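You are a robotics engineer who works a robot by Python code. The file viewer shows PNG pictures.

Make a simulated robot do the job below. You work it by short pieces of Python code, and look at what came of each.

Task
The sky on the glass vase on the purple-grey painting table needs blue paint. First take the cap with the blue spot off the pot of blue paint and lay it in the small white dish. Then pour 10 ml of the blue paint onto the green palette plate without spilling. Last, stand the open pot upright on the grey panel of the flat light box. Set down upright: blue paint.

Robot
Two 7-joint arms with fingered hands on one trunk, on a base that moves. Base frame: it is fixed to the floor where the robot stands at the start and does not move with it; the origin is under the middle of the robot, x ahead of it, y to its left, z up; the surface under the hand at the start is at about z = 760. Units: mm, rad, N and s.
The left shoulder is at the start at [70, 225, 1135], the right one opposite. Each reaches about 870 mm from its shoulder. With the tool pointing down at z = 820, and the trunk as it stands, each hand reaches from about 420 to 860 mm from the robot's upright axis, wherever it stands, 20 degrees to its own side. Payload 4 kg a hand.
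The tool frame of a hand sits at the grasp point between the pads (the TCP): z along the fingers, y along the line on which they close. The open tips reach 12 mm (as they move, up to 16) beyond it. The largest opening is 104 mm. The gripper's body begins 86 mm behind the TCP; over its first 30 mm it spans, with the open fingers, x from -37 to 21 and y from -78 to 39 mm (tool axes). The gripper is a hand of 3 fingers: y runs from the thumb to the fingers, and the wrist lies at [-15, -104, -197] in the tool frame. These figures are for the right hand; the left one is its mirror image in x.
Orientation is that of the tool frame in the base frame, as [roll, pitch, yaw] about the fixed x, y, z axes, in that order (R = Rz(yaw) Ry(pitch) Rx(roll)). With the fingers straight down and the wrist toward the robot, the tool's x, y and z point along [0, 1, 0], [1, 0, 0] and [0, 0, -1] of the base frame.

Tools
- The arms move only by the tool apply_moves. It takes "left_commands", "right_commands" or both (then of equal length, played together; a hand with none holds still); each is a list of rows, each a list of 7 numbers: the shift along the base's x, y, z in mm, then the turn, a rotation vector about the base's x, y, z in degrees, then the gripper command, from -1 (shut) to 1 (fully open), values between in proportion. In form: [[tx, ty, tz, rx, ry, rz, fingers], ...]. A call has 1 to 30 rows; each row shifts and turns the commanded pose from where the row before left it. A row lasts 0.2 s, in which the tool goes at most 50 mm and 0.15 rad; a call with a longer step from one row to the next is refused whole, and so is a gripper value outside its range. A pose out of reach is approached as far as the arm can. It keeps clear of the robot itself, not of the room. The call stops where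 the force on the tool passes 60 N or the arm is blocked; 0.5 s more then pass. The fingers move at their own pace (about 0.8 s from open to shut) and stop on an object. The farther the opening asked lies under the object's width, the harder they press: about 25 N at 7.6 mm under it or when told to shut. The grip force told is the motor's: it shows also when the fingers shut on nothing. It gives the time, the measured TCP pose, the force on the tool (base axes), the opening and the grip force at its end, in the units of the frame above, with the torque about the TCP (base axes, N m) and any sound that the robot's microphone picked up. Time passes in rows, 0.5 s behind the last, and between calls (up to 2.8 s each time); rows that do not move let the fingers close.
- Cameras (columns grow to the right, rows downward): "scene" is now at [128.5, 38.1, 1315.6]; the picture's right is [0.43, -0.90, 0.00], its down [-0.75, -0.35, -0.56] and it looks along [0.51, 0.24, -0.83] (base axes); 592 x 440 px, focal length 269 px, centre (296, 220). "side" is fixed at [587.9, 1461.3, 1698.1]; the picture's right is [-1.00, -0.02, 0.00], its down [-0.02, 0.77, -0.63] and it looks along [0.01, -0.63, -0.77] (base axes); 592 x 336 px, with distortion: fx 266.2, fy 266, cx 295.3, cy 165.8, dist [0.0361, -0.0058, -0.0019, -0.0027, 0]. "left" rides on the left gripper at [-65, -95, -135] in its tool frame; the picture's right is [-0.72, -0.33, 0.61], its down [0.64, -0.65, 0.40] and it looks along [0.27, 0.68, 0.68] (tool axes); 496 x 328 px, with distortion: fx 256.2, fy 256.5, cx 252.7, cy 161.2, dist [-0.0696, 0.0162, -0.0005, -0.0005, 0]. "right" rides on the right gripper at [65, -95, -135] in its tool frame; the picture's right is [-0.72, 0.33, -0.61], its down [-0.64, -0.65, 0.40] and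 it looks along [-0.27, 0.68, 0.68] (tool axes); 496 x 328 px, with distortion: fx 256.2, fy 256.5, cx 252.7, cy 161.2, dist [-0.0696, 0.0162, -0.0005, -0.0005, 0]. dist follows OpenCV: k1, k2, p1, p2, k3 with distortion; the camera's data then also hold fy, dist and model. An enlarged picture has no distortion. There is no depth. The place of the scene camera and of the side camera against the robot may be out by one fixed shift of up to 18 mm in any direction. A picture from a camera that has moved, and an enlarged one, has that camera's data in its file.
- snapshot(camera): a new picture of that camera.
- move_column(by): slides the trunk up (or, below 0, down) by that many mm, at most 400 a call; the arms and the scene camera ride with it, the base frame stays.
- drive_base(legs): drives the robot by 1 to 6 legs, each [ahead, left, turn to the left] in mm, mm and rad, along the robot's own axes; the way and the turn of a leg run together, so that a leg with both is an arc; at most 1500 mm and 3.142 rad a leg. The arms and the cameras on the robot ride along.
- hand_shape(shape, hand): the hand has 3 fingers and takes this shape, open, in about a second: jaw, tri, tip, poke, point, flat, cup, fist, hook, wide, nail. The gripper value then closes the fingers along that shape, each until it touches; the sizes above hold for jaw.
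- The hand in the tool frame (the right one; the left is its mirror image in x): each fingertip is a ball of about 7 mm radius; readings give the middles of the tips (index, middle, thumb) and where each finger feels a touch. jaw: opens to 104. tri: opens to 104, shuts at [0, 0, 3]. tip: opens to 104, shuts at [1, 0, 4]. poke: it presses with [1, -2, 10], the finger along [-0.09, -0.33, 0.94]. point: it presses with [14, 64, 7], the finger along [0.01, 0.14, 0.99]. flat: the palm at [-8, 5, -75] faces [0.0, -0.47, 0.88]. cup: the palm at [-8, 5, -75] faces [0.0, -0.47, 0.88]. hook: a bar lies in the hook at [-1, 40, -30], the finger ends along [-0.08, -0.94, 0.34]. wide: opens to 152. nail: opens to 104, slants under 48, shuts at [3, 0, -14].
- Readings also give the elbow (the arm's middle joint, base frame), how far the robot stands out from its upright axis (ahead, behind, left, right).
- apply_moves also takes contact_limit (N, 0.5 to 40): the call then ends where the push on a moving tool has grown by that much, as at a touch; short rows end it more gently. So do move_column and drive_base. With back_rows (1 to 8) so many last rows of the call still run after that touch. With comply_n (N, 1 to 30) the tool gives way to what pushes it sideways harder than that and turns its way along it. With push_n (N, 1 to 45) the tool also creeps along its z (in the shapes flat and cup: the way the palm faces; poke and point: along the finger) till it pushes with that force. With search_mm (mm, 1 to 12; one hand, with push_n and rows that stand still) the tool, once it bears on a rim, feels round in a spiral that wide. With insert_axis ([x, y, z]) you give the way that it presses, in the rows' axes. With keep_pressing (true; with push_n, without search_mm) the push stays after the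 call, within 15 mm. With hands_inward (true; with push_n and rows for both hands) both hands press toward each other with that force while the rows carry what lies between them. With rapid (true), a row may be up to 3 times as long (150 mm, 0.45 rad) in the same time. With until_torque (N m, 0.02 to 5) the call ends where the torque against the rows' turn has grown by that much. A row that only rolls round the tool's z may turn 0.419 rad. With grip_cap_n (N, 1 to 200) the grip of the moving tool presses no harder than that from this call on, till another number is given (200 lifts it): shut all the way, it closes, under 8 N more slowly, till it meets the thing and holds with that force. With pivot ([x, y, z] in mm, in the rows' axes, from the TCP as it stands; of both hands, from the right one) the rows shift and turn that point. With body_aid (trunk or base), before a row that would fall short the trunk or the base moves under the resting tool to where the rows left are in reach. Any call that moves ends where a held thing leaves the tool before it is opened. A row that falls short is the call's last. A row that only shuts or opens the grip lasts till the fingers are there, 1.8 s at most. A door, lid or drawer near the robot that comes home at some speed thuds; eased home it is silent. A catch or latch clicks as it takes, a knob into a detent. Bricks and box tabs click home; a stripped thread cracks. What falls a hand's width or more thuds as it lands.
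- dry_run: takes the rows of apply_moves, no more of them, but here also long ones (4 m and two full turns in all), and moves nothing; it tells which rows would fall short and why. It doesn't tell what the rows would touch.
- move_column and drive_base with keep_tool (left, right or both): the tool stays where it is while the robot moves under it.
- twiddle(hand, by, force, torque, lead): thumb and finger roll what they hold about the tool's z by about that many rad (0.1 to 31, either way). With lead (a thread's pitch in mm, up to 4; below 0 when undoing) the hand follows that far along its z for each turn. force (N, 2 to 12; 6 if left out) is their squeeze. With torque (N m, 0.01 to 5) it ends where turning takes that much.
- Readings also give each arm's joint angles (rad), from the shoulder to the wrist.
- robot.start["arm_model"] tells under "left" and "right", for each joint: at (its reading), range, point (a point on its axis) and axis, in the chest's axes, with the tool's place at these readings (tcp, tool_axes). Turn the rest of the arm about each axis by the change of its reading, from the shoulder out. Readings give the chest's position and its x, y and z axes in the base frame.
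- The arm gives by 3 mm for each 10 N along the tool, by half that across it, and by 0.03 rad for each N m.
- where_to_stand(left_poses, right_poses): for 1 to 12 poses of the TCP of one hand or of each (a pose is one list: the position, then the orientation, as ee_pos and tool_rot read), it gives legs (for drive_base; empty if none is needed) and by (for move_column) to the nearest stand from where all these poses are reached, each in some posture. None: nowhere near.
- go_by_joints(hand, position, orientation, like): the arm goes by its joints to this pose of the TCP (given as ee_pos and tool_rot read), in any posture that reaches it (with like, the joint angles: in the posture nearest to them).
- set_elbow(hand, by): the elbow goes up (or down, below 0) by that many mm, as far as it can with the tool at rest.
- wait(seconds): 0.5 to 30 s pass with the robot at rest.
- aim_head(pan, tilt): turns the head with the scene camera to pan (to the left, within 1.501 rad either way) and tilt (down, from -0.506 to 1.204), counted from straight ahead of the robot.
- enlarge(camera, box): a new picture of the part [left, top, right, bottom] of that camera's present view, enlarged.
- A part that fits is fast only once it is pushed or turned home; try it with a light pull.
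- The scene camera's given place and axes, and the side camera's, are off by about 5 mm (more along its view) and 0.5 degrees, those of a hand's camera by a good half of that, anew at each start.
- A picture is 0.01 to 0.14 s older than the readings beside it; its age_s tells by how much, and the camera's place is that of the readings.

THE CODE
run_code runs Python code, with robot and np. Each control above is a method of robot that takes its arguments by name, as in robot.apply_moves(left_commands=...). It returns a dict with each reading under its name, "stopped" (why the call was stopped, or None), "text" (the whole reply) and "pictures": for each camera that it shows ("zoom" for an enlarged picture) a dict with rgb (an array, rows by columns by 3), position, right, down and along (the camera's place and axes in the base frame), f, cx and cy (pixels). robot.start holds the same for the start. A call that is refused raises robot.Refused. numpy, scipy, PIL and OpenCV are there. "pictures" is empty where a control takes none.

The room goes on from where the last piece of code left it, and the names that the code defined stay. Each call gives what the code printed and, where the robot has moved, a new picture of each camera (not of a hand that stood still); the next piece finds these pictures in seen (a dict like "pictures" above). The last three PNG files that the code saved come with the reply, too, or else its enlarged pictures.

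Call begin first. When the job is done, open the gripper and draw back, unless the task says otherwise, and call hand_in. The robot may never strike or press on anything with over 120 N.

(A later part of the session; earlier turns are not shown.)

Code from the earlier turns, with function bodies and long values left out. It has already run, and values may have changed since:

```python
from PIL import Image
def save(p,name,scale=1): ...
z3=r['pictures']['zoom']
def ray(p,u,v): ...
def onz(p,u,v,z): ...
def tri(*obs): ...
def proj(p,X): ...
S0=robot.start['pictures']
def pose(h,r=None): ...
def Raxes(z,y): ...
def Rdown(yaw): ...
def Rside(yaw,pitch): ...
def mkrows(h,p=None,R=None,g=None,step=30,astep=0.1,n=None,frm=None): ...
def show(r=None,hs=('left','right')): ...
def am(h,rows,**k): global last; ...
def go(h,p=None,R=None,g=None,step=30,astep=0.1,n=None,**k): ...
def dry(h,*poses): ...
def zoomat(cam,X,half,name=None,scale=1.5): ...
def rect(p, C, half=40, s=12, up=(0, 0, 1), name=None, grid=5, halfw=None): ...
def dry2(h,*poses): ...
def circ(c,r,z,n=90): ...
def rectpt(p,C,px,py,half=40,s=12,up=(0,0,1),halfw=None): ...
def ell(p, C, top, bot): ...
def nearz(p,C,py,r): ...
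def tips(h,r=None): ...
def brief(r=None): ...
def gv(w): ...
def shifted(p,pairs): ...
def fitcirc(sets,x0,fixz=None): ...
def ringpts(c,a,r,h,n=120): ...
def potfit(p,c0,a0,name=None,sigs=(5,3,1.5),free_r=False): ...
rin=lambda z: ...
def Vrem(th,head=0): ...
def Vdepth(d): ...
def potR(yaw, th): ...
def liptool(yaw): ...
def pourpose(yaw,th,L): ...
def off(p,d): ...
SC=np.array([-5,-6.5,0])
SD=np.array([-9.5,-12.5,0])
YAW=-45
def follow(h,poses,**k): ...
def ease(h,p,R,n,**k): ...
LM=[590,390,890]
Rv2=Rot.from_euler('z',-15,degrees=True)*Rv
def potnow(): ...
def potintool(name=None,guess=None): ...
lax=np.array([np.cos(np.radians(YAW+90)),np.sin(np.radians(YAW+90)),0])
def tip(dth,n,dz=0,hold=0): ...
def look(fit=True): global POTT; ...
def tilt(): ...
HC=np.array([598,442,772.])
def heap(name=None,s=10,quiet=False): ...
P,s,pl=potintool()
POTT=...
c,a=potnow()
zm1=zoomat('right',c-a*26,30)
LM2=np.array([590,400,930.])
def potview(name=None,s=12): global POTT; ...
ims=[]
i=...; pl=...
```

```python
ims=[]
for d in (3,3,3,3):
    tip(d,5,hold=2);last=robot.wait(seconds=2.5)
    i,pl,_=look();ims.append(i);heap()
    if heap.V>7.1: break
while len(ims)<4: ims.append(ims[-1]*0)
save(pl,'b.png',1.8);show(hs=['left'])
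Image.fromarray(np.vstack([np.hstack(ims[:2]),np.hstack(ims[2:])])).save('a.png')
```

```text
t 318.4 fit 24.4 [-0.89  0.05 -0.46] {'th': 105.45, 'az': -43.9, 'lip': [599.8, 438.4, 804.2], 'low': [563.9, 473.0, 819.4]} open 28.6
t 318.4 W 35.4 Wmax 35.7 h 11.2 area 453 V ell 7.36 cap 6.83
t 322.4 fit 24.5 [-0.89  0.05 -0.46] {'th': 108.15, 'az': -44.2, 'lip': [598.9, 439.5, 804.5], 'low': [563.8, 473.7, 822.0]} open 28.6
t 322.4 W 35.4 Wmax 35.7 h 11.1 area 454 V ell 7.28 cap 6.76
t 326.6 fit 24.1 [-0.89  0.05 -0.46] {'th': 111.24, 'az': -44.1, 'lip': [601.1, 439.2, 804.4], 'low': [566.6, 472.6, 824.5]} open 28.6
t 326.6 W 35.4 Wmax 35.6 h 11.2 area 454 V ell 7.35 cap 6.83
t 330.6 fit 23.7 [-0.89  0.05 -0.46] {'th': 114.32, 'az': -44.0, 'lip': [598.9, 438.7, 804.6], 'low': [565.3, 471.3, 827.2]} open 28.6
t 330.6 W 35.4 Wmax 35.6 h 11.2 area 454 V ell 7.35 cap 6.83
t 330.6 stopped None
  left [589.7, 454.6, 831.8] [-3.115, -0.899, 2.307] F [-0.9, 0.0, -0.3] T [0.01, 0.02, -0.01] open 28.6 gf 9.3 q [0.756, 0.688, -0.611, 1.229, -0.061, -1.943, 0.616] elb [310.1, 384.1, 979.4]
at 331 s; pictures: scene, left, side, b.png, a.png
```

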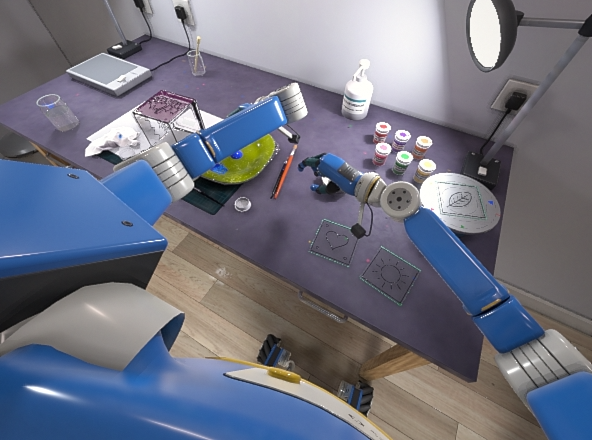

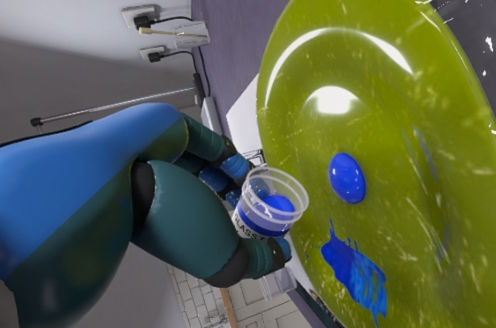

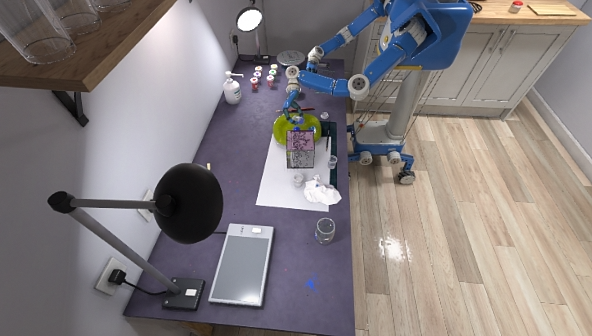

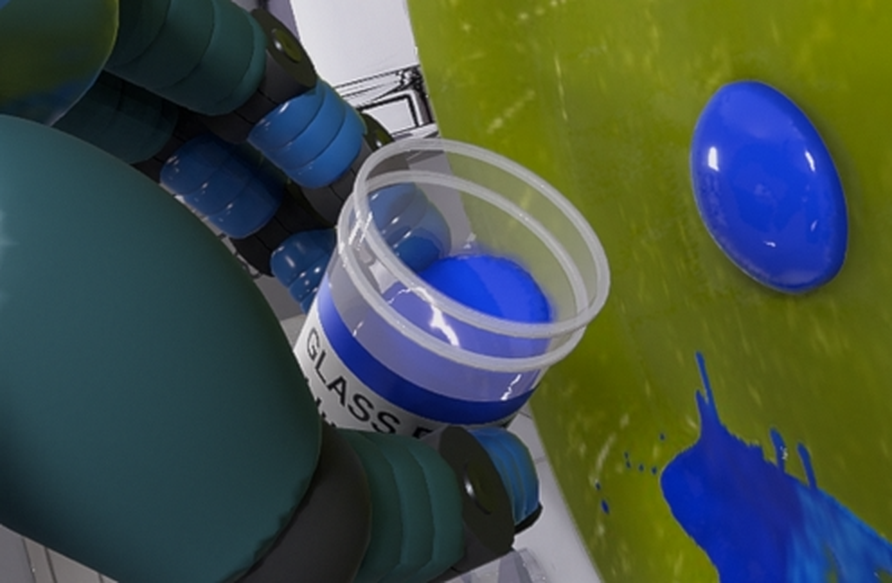

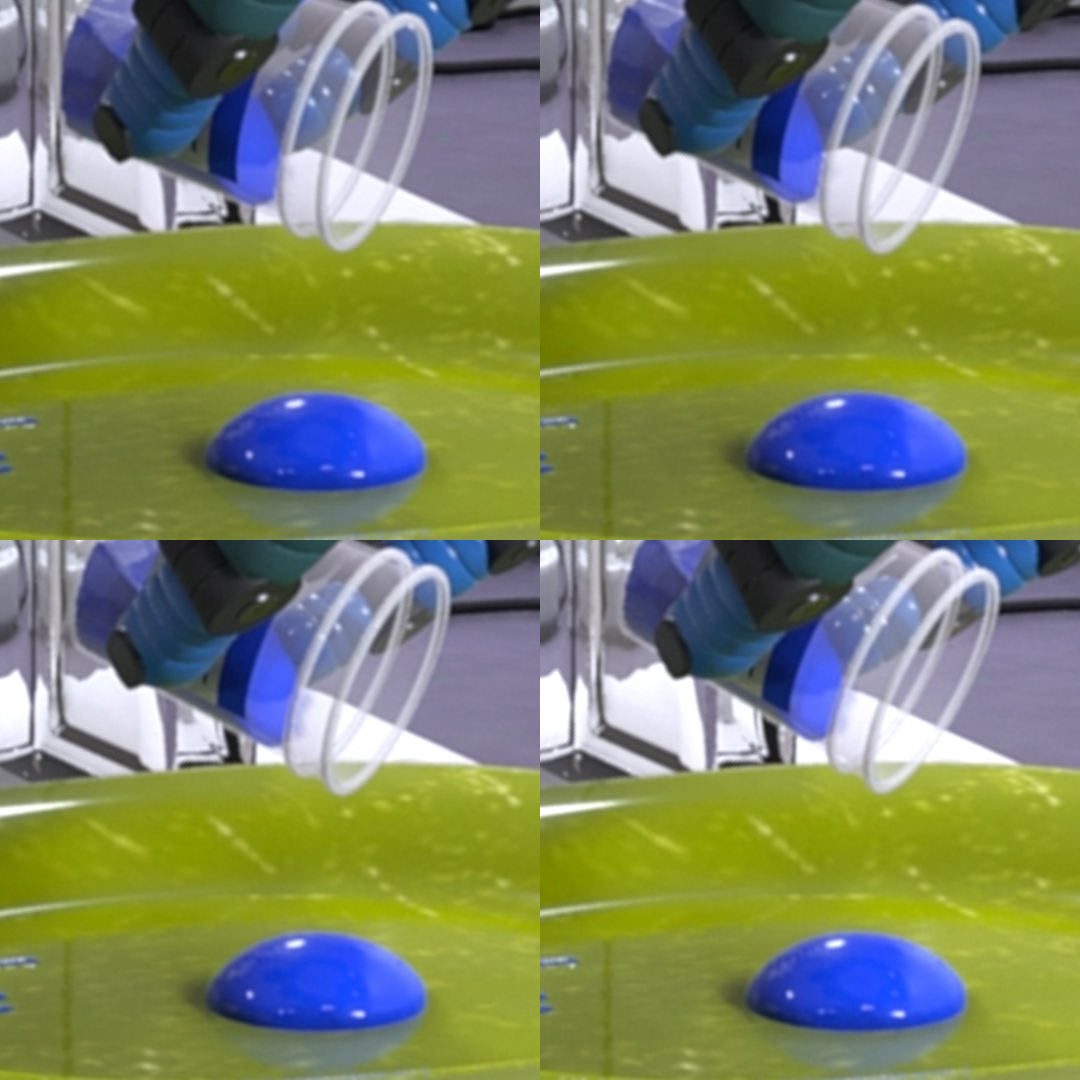

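```python
def close(s=9):
    Cq=np.array([588,452,812.]);zq=zoomat('right',Cq,32);return rect(zq,Cq,half=40,halfw=40,s=s)
i0=close();last=robot.wait(seconds=3);i1=close()
Image.fromarray(np.hstack([i0,i1])).save('a.png')
zz=zoomat('side',np.array([588,455,825.])-SD,11,'c.png')
```

```text
at 334 s; pictures: scene, side, a.png, c.png
```

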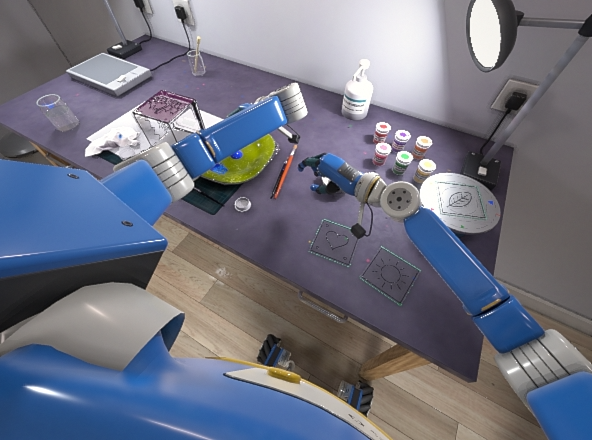

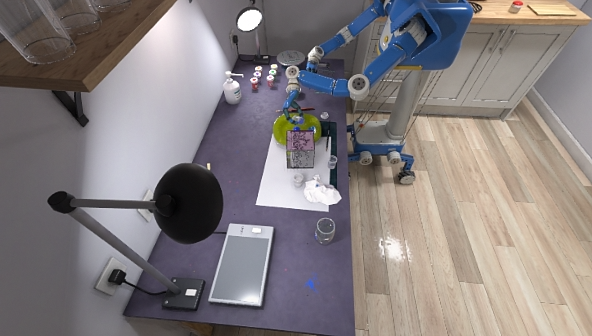

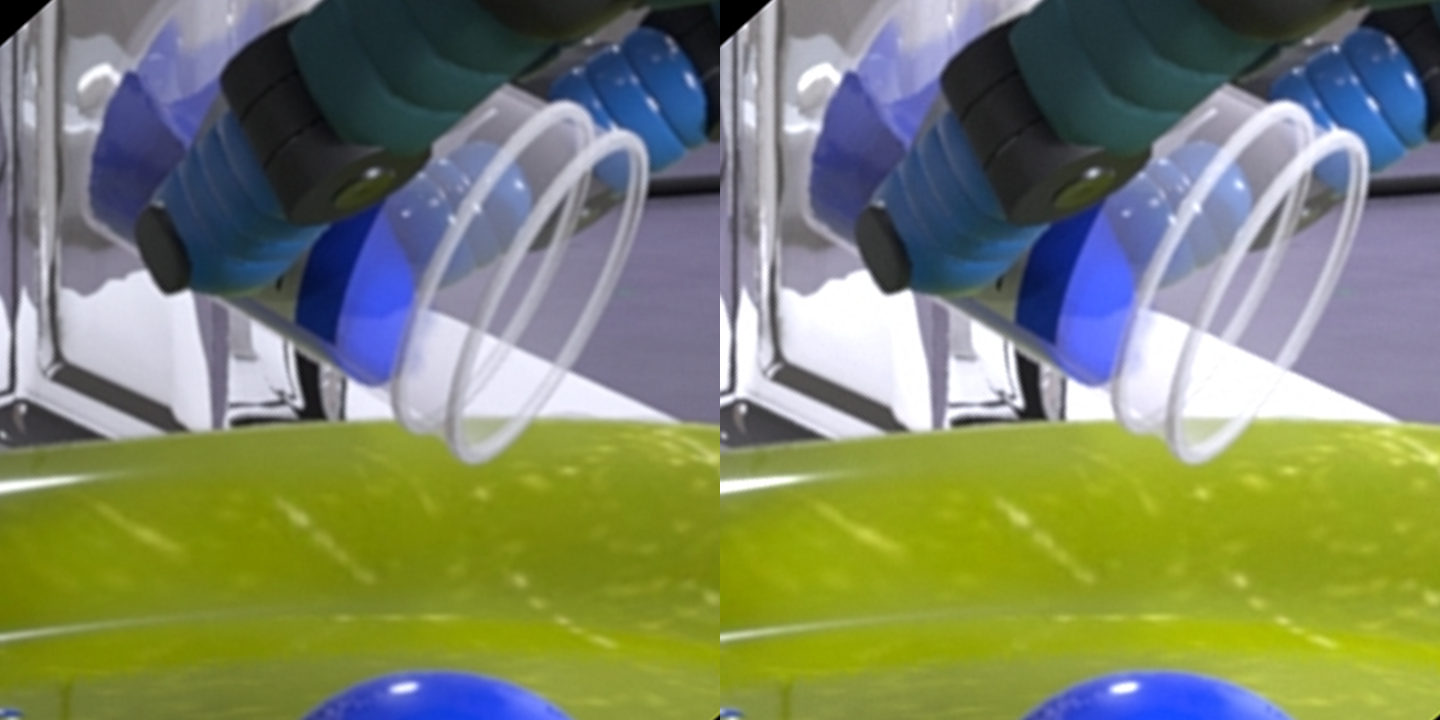

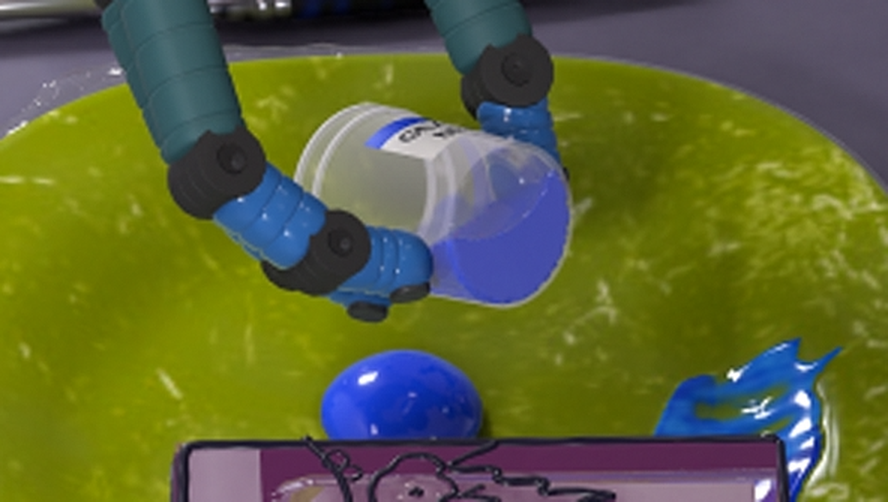

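```python
ims=[]
for d in (3,3,2.5):
    tip(d,5,hold=2);last=robot.wait(seconds=2)
    i,pl,_=look();ims.append(close(7));heap()
    if heap.V>7.1: break
save(pl,'b.png',1.8);show(hs=['left'])
Image.fromarray(np.hstack(ims)).save('a.png')
```

```text
t 337.2 fit 23.1 [-0.89  0.04 -0.46] {'th': 116.91, 'az': -44.6, 'lip': [600.5, 439.2, 804.8], 'low': [567.9, 471.3, 829.5]} open 28.6
t 337.2 W 35.4 Wmax 35.6 h 11.1 area 454 V ell 7.28 cap 6.76
t 340.7 fit 22.7 [-0.88  0.04 -0.47] {'th': 119.39, 'az': -44.4, 'lip': [599.6, 439.5, 805.5], 'low': [567.7, 470.7, 832.2]} open 28.6
t 340.7 W 35.4 Wmax 35.7 h 11.1 area 454 V ell 7.28 cap 6.76
t 344.4 fit 22.9 [-0.88  0.04 -0.47] {'th': 121.5, 'az': -44.5, 'lip': [599.6, 438.8, 802.9], 'low': [568.5, 469.4, 831.2]} open 28.6
t 344.4 W 35.4 Wmax 35.6 h 11.1 area 454 V ell 7.28 cap 6.76
t 344.4 stopped None
  left [593.9, 451.3, 833.2] [-3.101, -1.04, 2.298] F [0.2, -1.1, 0.5] T [-0.01, 0.02, 0.01] open 28.6 gf 8.9 q [0.817, 0.639, -0.693, 1.103, -0.112, -1.965, 0.562] elb [326.9, 363.8, 982.9]
at 344 s; pictures: scene, left, side, b.png, a.png
```

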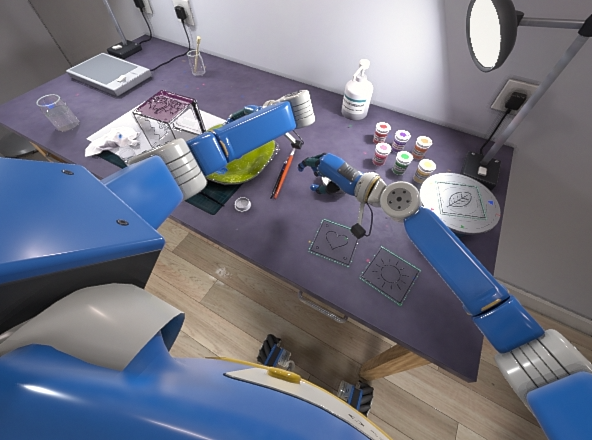

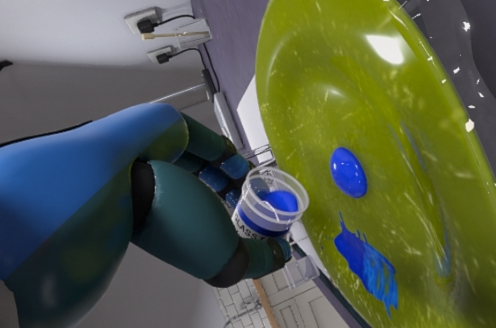

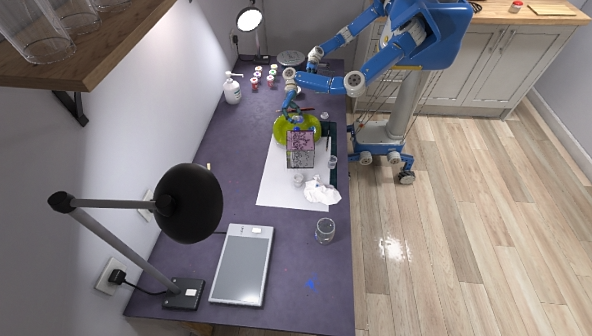

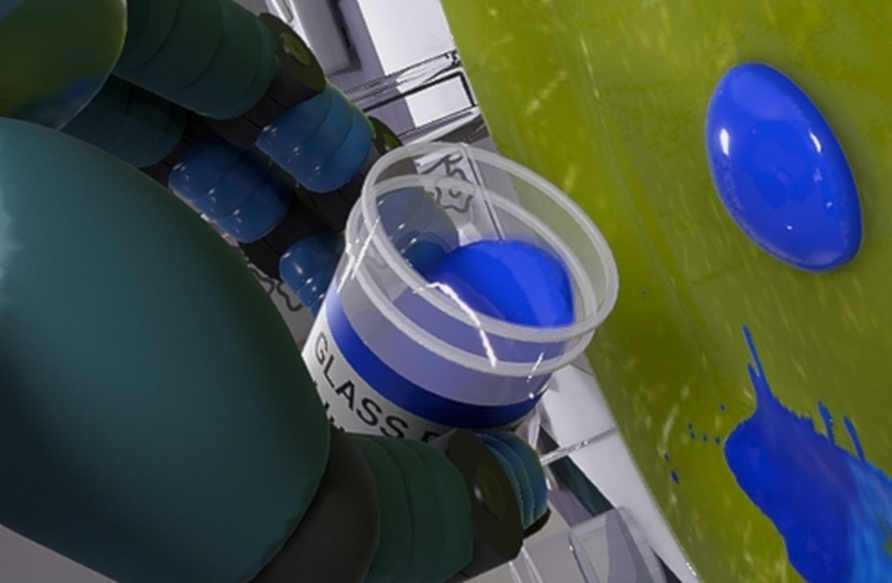

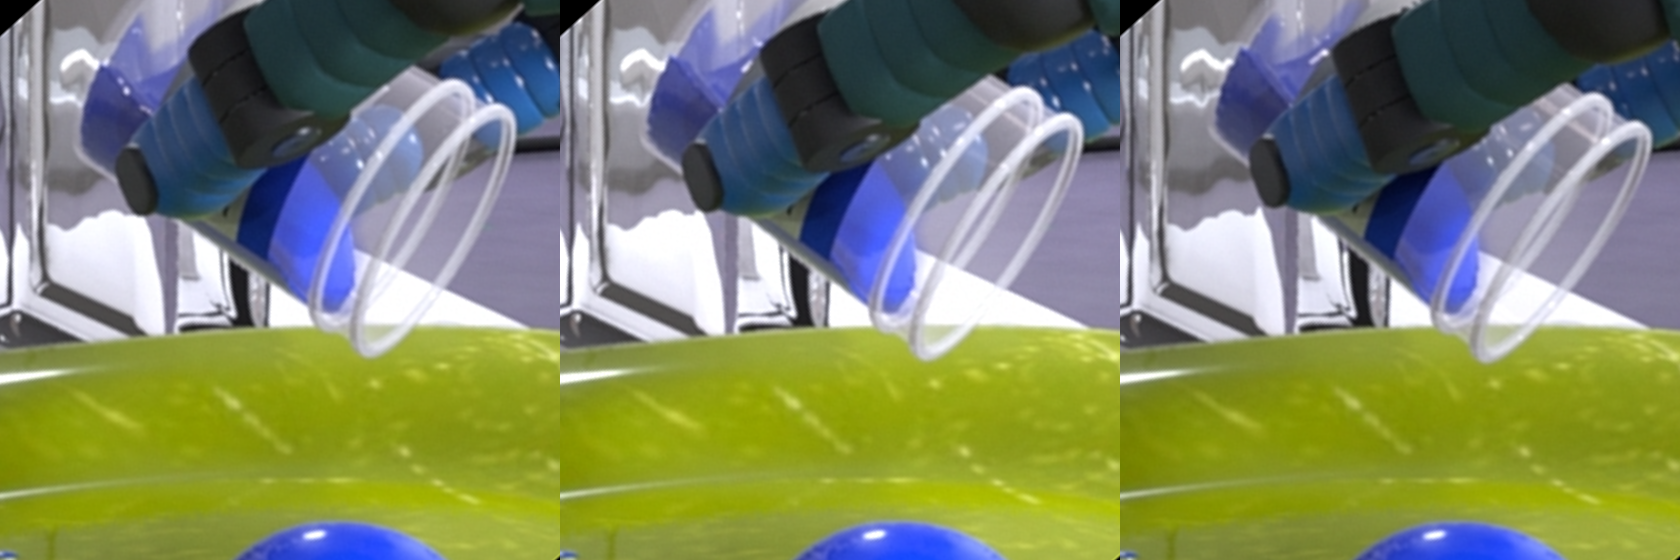

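```python
print(dry2('left',*[pourpose(YAW,t,[600,440,804]) for t in (125,130,135,140,145,150)]))
ims=[]
for d in (2.5,2.5,2):
    tip(d,5,hold=2);last=robot.wait(seconds=2)
    i,pl,_=look();ims.append(close(7));heap()
    if heap.V>7.1: break
save(pl,'b.png',1.8);show(hs=['left'])
Image.fromarray(np.hstack(ims)).save('a.png')
```

```text
every row is in reach
t 348.0 fit 18.8 [-0.87  0.05 -0.49] {'th': 123.47, 'az': -43.9, 'lip': [600.1, 439.0, 804.6], 'low': [569.4, 468.6, 834.4]} open 28.6
t 348.0 W 39.1 Wmax 39.5 h 13.0 area 532 V ell 10.41 cap 9.73
t 348.0 stopped None
  left [594.3, 450.4, 835.5] [-3.094, -1.092, 2.286] F [0.6, 0.0, 0.3] T [0.01, 0.02, 0.02] open 28.6 gf 9.2 q [0.836, 0.623, -0.723, 1.059, -0.129, -1.965, 0.539] elb [329.0, 358.0, 982.3]
at 348 s; pictures: scene, left, side, b.png, a.png
```

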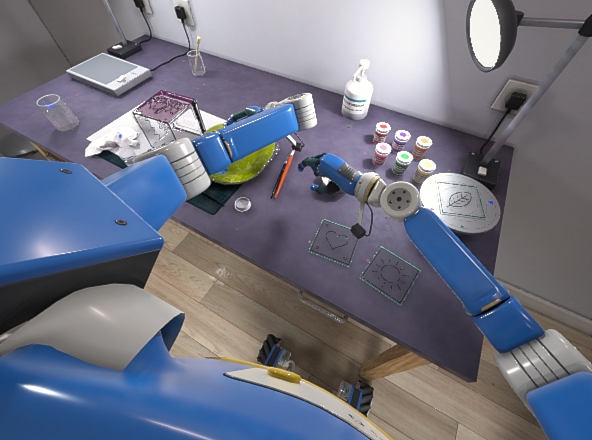

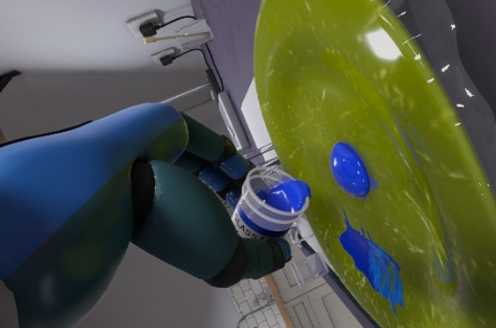

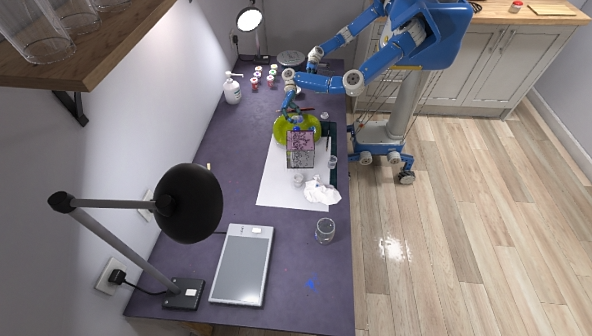

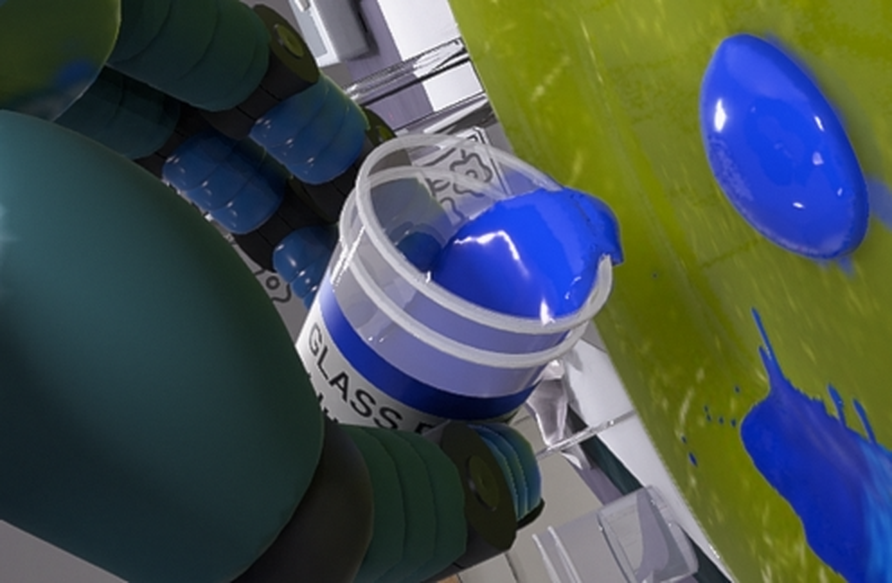

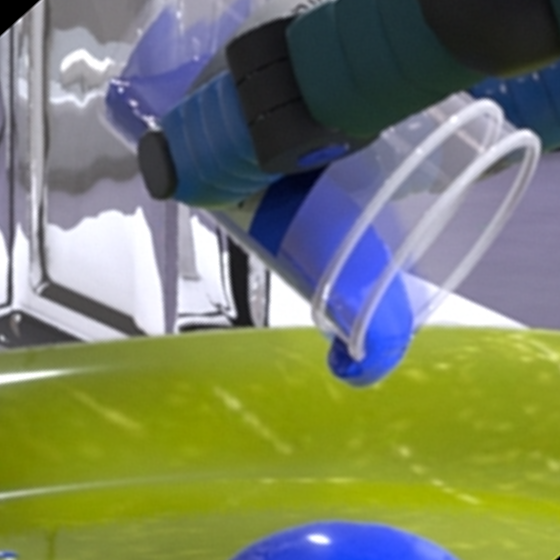

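```python
T_=tilt();piv=[float(x) for x in T_['lip']-pose('left')[0]]
am('left',[[0,0,0.5,*map(float,lax*d),-1] for d in (-3,-6,-7,-7,-7,-7,-6,-3)],pivot=piv)
i0=close(7);h0=heap()
last=robot.wait(seconds=2)
i1=close(7);h1=heap();_,pl,_=look()
Image.fromarray(np.hstack([i0,i1])).save('a.png');Image.fromarray(np.hstack([h0,h1])).save('c.png');save(pl,'b.png',1.8)
```

```text
t 350.2 W 41.5 Wmax 41.9 h 13.8 area 570 V ell 12.40 cap 11.58
t 352.7 W 41.6 Wmax 42.0 h 13.7 area 570 V ell 12.45 cap 11.62
t 352.7 fit 22.6 [-0.9   0.05 -0.44] {'th': 80.25, 'az': -44.2, 'lip': [597.7, 438.3, 807.6], 'low': [560.8, 474.1, 800.1]} open 28.6
at 353 s; pictures: scene, left, side, a.png, c.png, b.png
```

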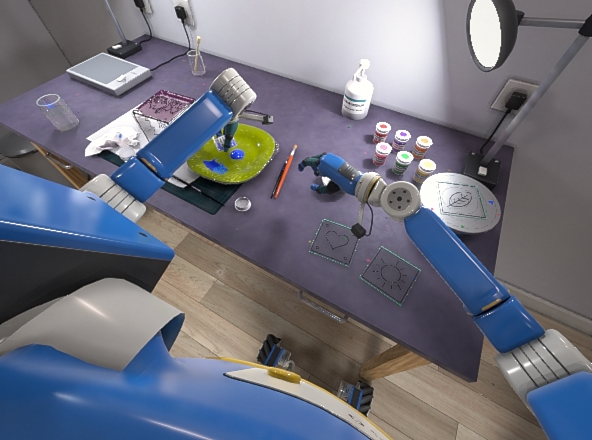

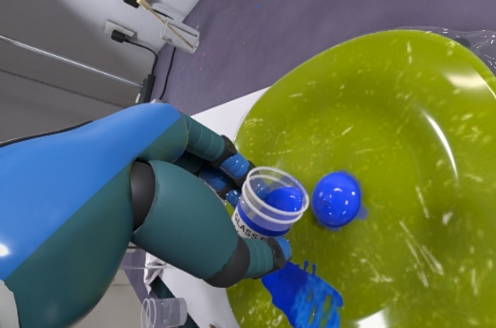

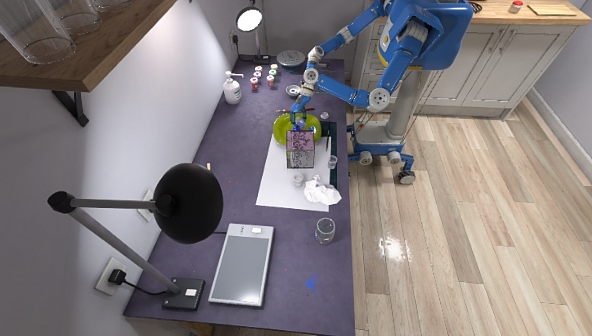

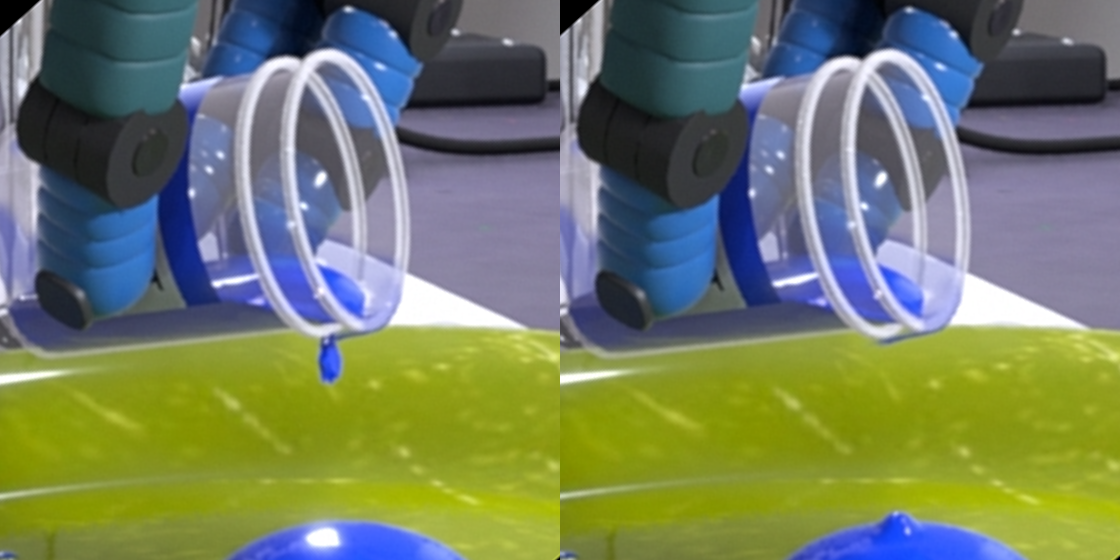

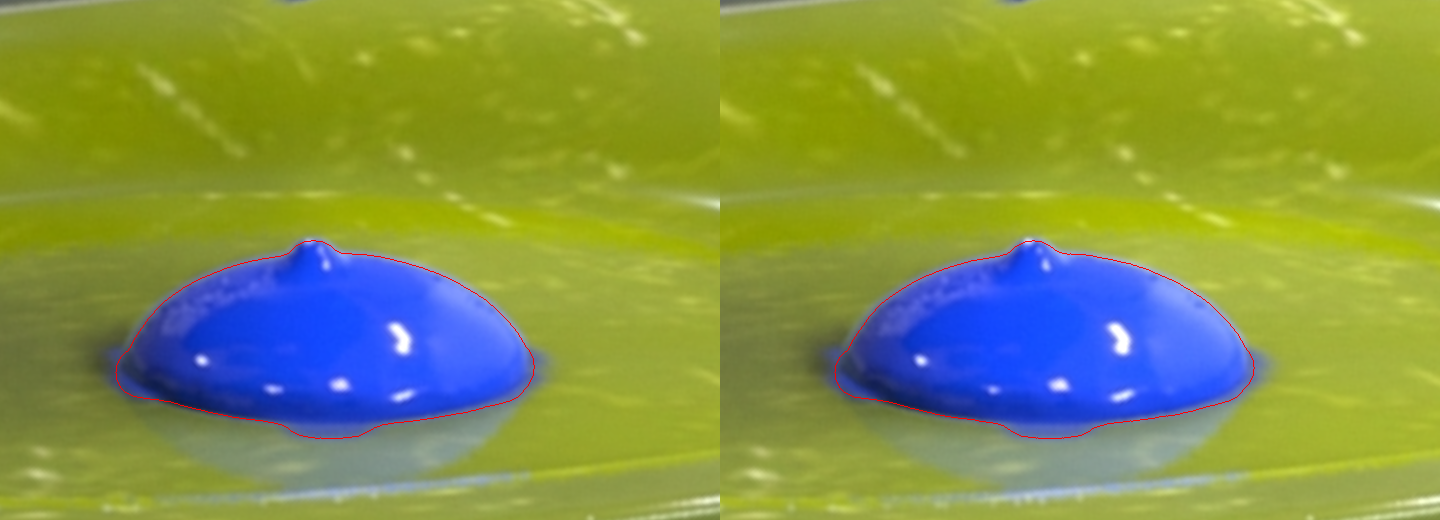

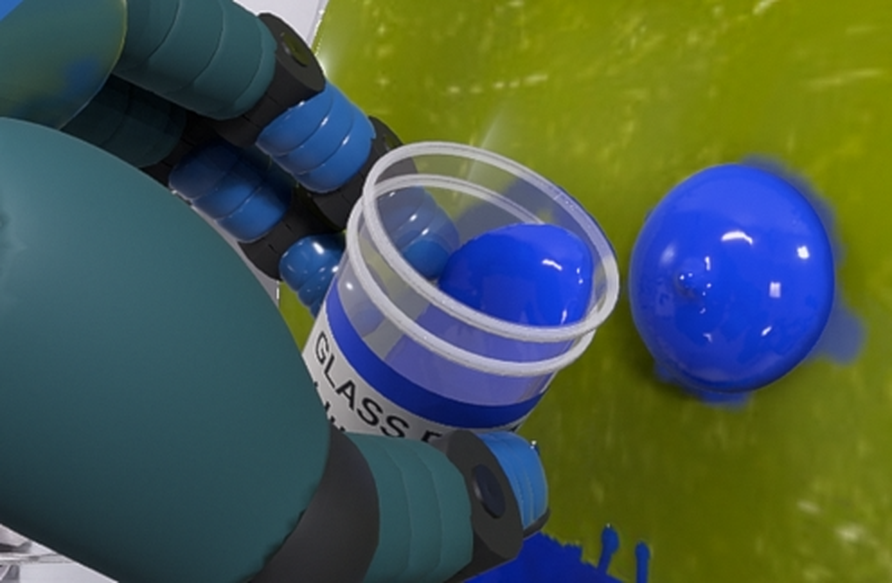

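```python
POTT=(np.array([-23.8,-1.8,-10.7]),np.array([-0.895,0.045,-0.445])/np.linalg.norm([-0.895,0.045,-0.445]))
ease('left',*pourpose(YAW,45,[599,441,838]),10)
last=robot.wait(seconds=2)
ease('left',*pourpose(YAW,0,LM2),16)
ease('left',*pourpose(YAW,-28,LM2),10)
last=robot.wait(seconds=3)
ease('left',*pourpose(YAW,0,LM),10)
last=robot.wait(seconds=3)
im,zm3,Cm3,pl=potview('a.png')
h1=heap();Image.fromarray(h1).save('b.png')
zz=zoomat('scene',[585,420,775],42,'c.png',1.6)
```

```text
fit 22.073442491409196 [-0.88  0.03 -0.47] rim [573.9  402.8  890.11] lean [-1.68  0.81]
t 371.8 W 39.7 Wmax 39.9 h 12.7 area 547 V ell 10.46 cap 9.73
at 372 s; pictures: scene, left, side, a.png, b.png, c.png
```

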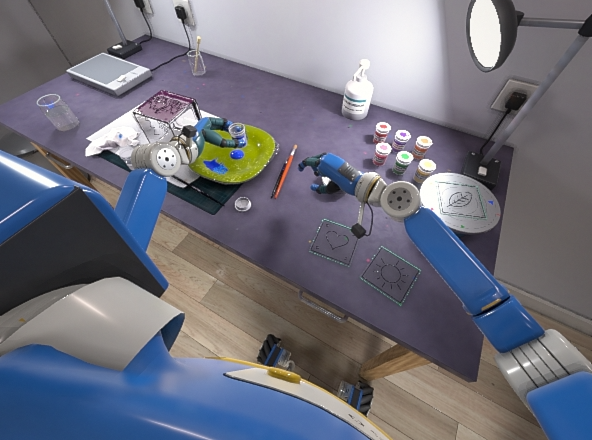

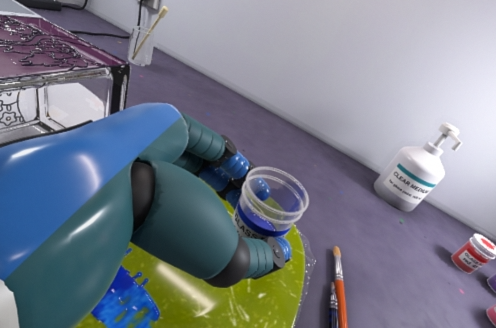

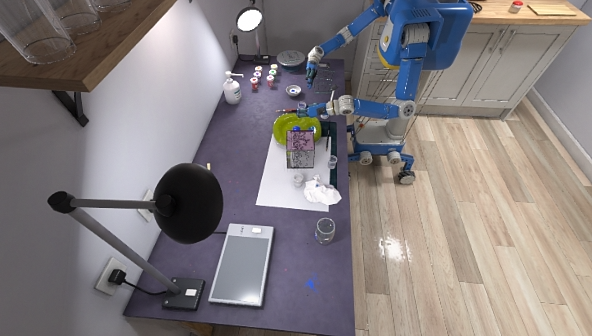

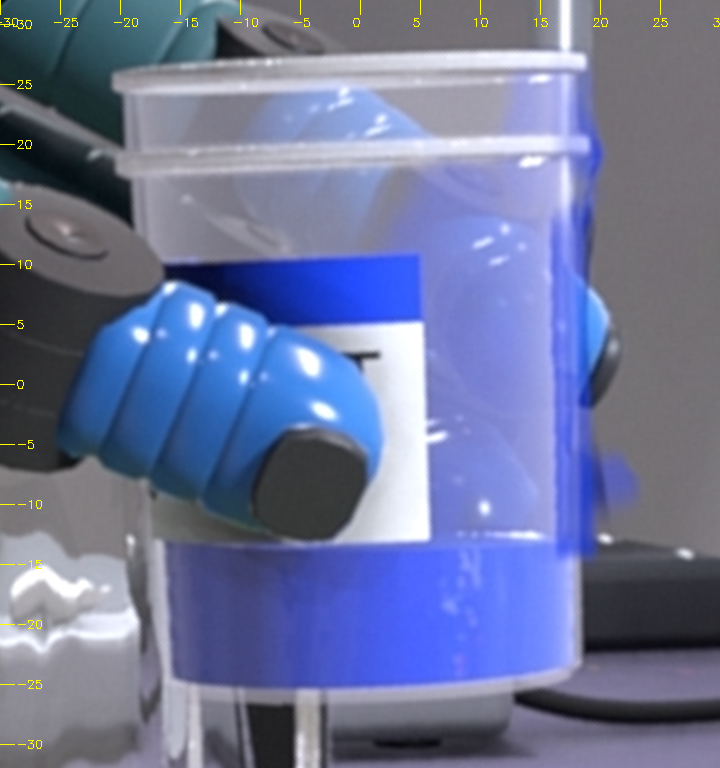

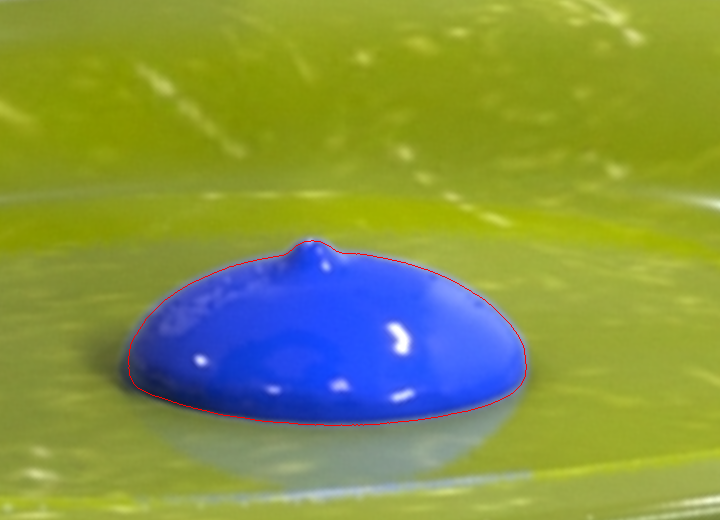

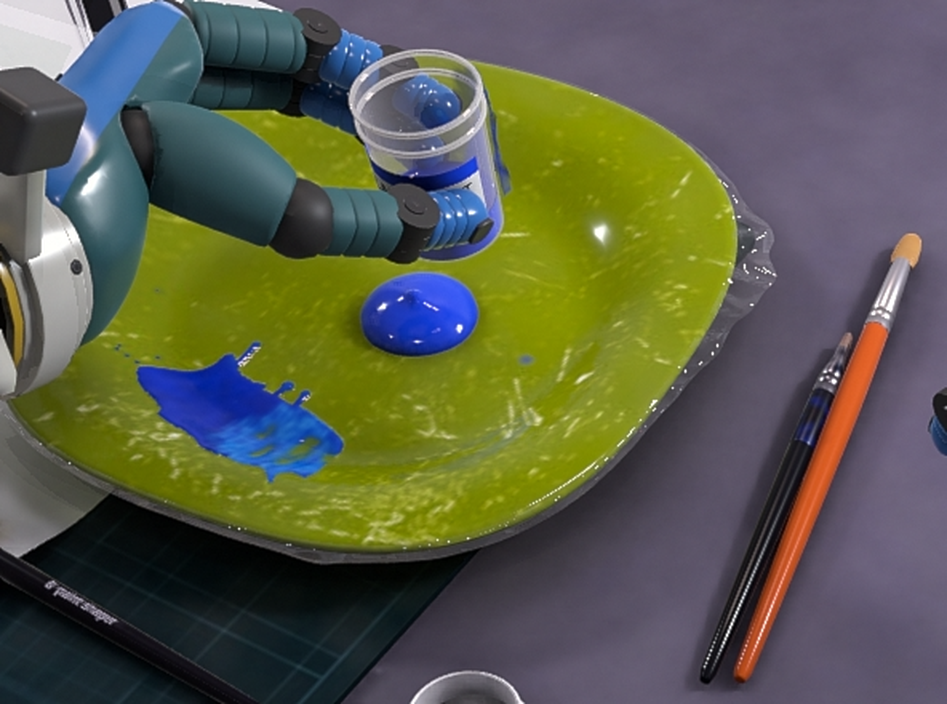

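```python
print(Vdepth(21.7)-Vdepth(11.45))
last=robot.wait(seconds=25)
im,zm4,Cm4,pl=potview('a.png',s=9)
last=robot.aim_head(pan=1.0,tilt=0.55)
S1=robot.snapshot(camera='scene')['pictures']['scene'];save(S1,'b.png',1.8)
zb1=zoomat('scene',[770,1150,775],40,'c.png',1.7)
```

```text
9.91090269764802
fit 21.97597543403919 [-0.88  0.03 -0.47] rim [573.79 402.8  890.15] lean [-1.67  0.76]
at 398 s; pictures: scene, side, a.png, b.png, c.png
```

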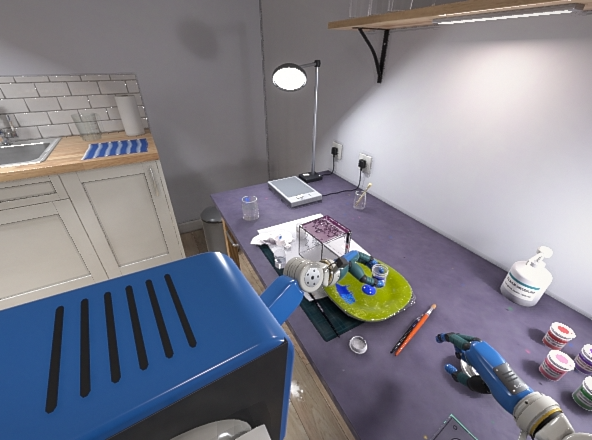

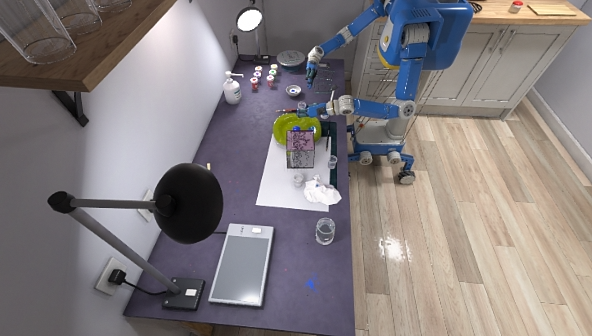

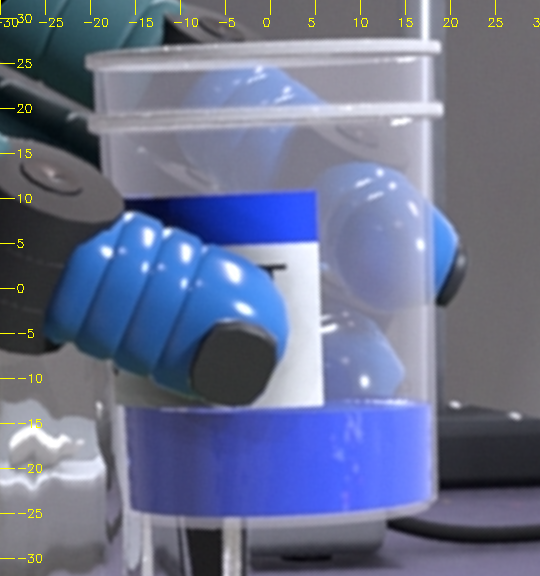

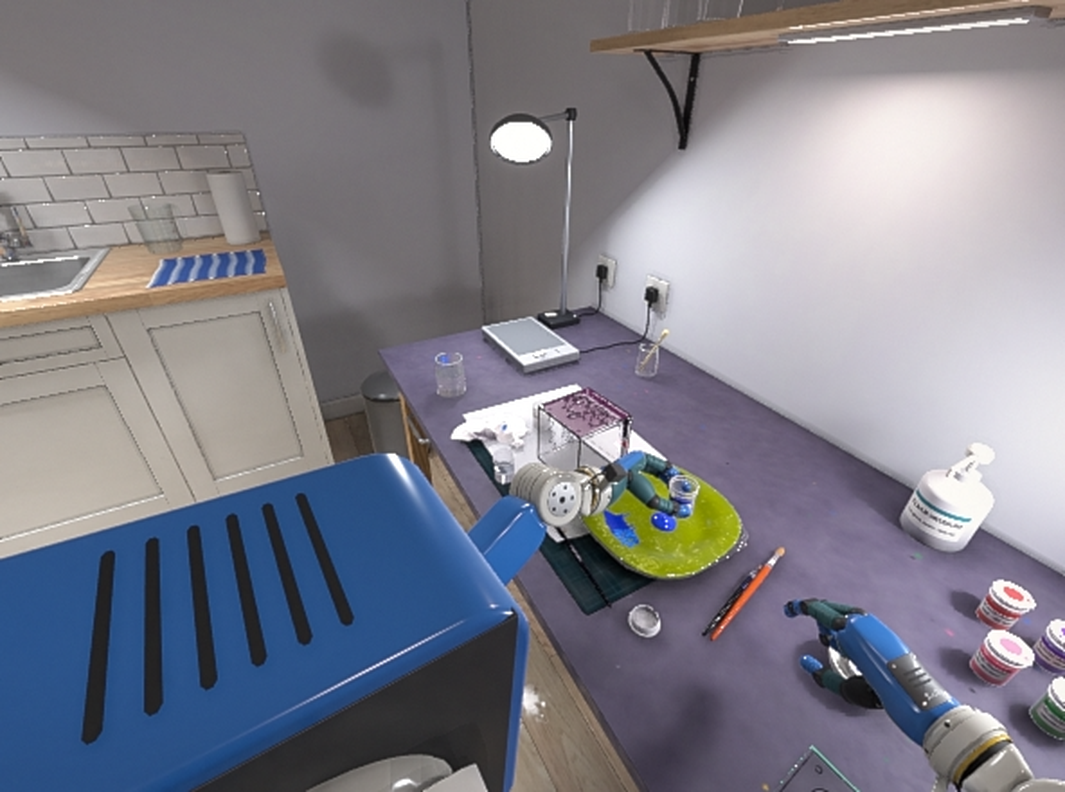

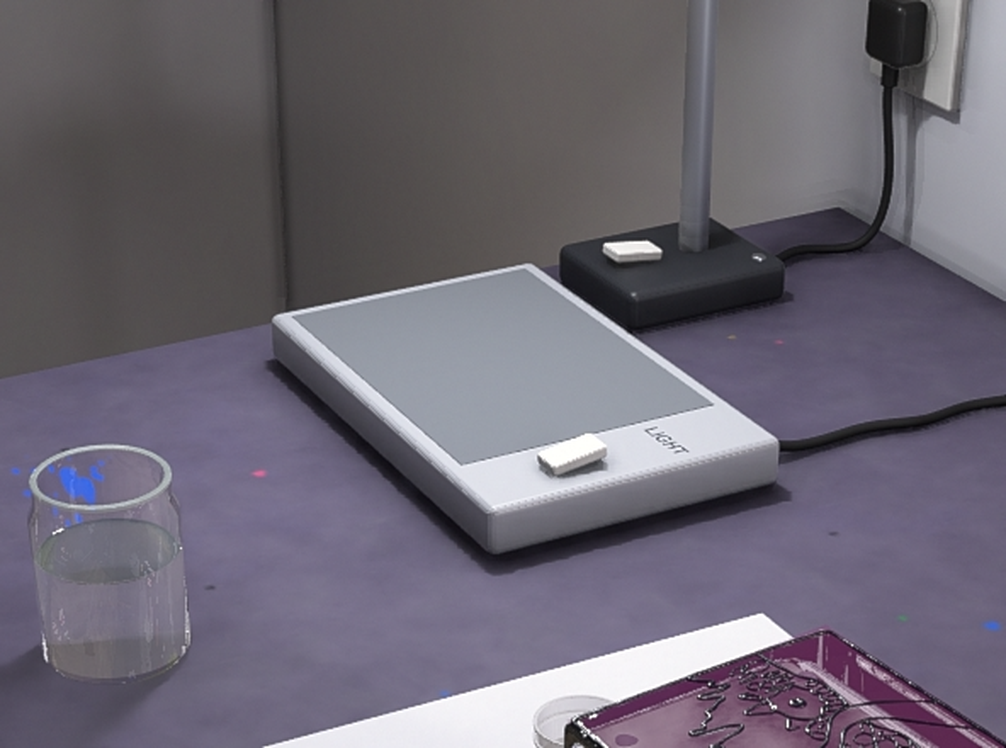

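```python
a_=off(zb1,SC);b_=off(z3,SD)
PC=[]
for nm,u,v in [('c1',(714,405),(202,146)),('c2',(462,463),(293,155)),('c3',(291,318),(270,296)),('c4',(524,269),(166,285)),('switch',(572,450),(265,135)),('glass top',(100,477),(420,124)),('pink',(259,473),(330,224))]:
    X,res=tri((a_,u[0]/1.7,u[1]/1.7),(b_,*v));print(nm,X,res)
    if nm[0]=='c':PC.append(X)
print('panel',np.mean(PC,0))
s_=off(S0['side'],SD);c_=off(S1,SC)
print('lamp head',tri((c_,521/1.8,139/1.8),(s_,188,203)),'joint',tri((c_,571/1.8,114/1.8),(s_,60,202)))
print('edge',onz(s_,351,200,758),onz(s_,354,330,758),onz(s_,345,70,758))
print(last['stands out'],last['robot x, y, heading'])
PAN=np.mean(PC,0)
def placepose(yaw,X,dz=0):
    R=potR(yaw,0);return np.array(X)+[0,0,51.8+dz]-R.apply(POTT[0]),R
for yaw in (-45,-25):
    ps=[placepose(yaw,PAN,dz) for dz in (0,80)]
    r=robot.where_to_stand(left_poses=[[*map(float,p),*map(float,R.as_euler('xyz'))] for p,R in ps]);print(yaw,ps[0][0],r['text'])
zz=zoomat('side',[150,750,100],75,'a.png',1.8)
```

```text
c1 [ 829.27 1035.69  785.96] [1.9, 1.9]
c2 [ 681.19 1047.43  787.29] [0.7, 0.7]
c3 [ 695.24 1253.93  786.06] [1.1, 1.1]
c4 [ 842.94 1243.28  785.81] [0.9, 0.9]
switch [ 728.16 1017.87  794.54] [1.5, 1.5]
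glass top [ 480.25 1019.31  847.98] [2.2, 2.2]
pink [ 617.31 1145.06  757.56] [1.5, 1.5]
panel [ 762.16 1145.08  786.28]
lamp head (array([ 783.55, 1192.16, 1270.77]), [1.0, 1.0]) joint (array([ 957.42, 1227.06, 1321.1 ]), [2.4, 2.4])
edge [362.32 856.71 758.  ] [ 403.98 1314.97  758.  ] [ 295.97 -121.84  758.  ]
[607.0, 305.0, 511.0, 350.0] [-0.6, 0.2, -0.0]
-45 [ 763.57 1148.94  811.72] legs: [[225.0, 600.0, 0.0]]
by: 0.0
-25 [ 762.17 1149.19  811.72] legs: [[150.0, 600.0, 0.0]]
by: 0.0
at 398 s; pictures: scene, side, a.png
```

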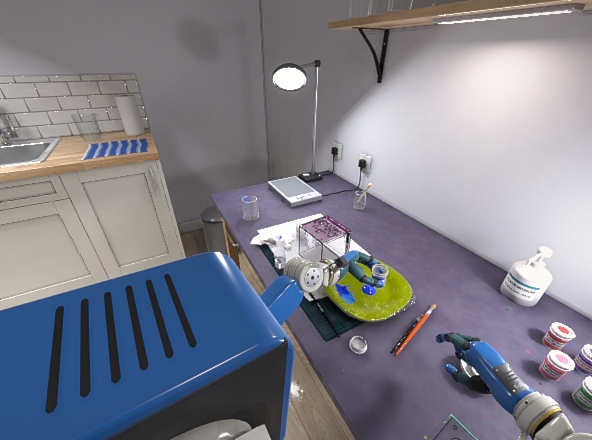

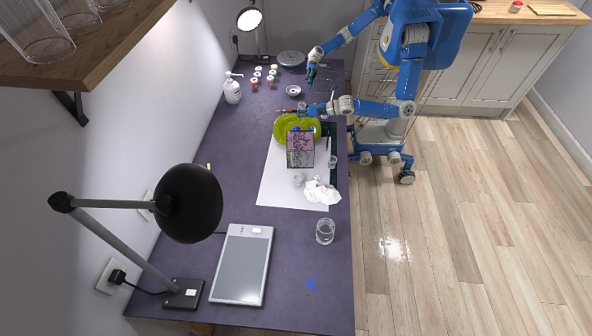

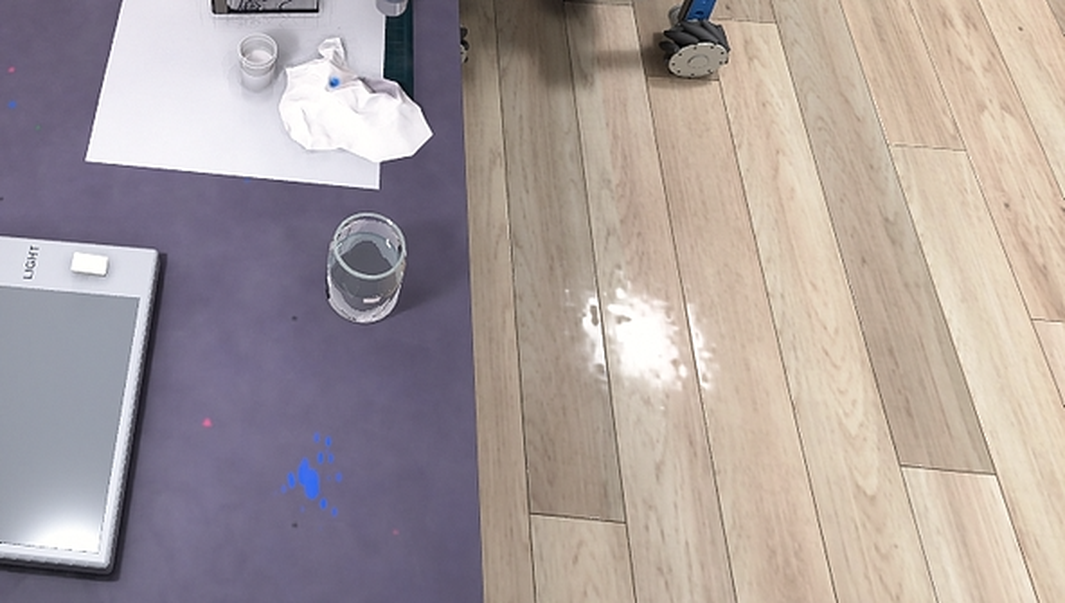

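```python
pT,RT=pourpose(-40,0,[610,390,985])
print(dry2('left',(pT,RT)),dry2('right',([520,150,930],Rv2),([470,-60,1000],Rdown(40))))
go('right',[520,150,930],Rv2,step=20);go('right',[470,-60,1000],Rdown(40))
ease('left',pT,RT,12)
last=robot.aim_head(pan=0.45,tilt=0.85)
show();print(last['stands out'])
```

```text
every row is in reach every row is in reach
t 406.8 stopped None
  left [597.7, 406.4, 958.5] [3.081, 1.081, 2.39] F [0.7, 0.0, -0.4] T [-0.01, -0.01, 0.03] open 28.8 gf 9.4 q [0.08, 0.499, 0.428, 2.005, 0.668, -1.03, 1.124] elb [123.2, 386.3, 863.0]
  right [467.1, -59.7, 999.9] [3.138, 0.001, 2.269] F [0.9, -0.1, -1.4] T [-0.01, -0.02, -0.02] open 39.6 gf 0.1 q [0.944, 0.874, -0.586, 2.272, 1.129, -1.536, 0.641] elb [321.9, -420.4, 1054.7]
[625.0, 304.0, 494.0, 494.0]
at 407 s; pictures: scene, right, left, side
```

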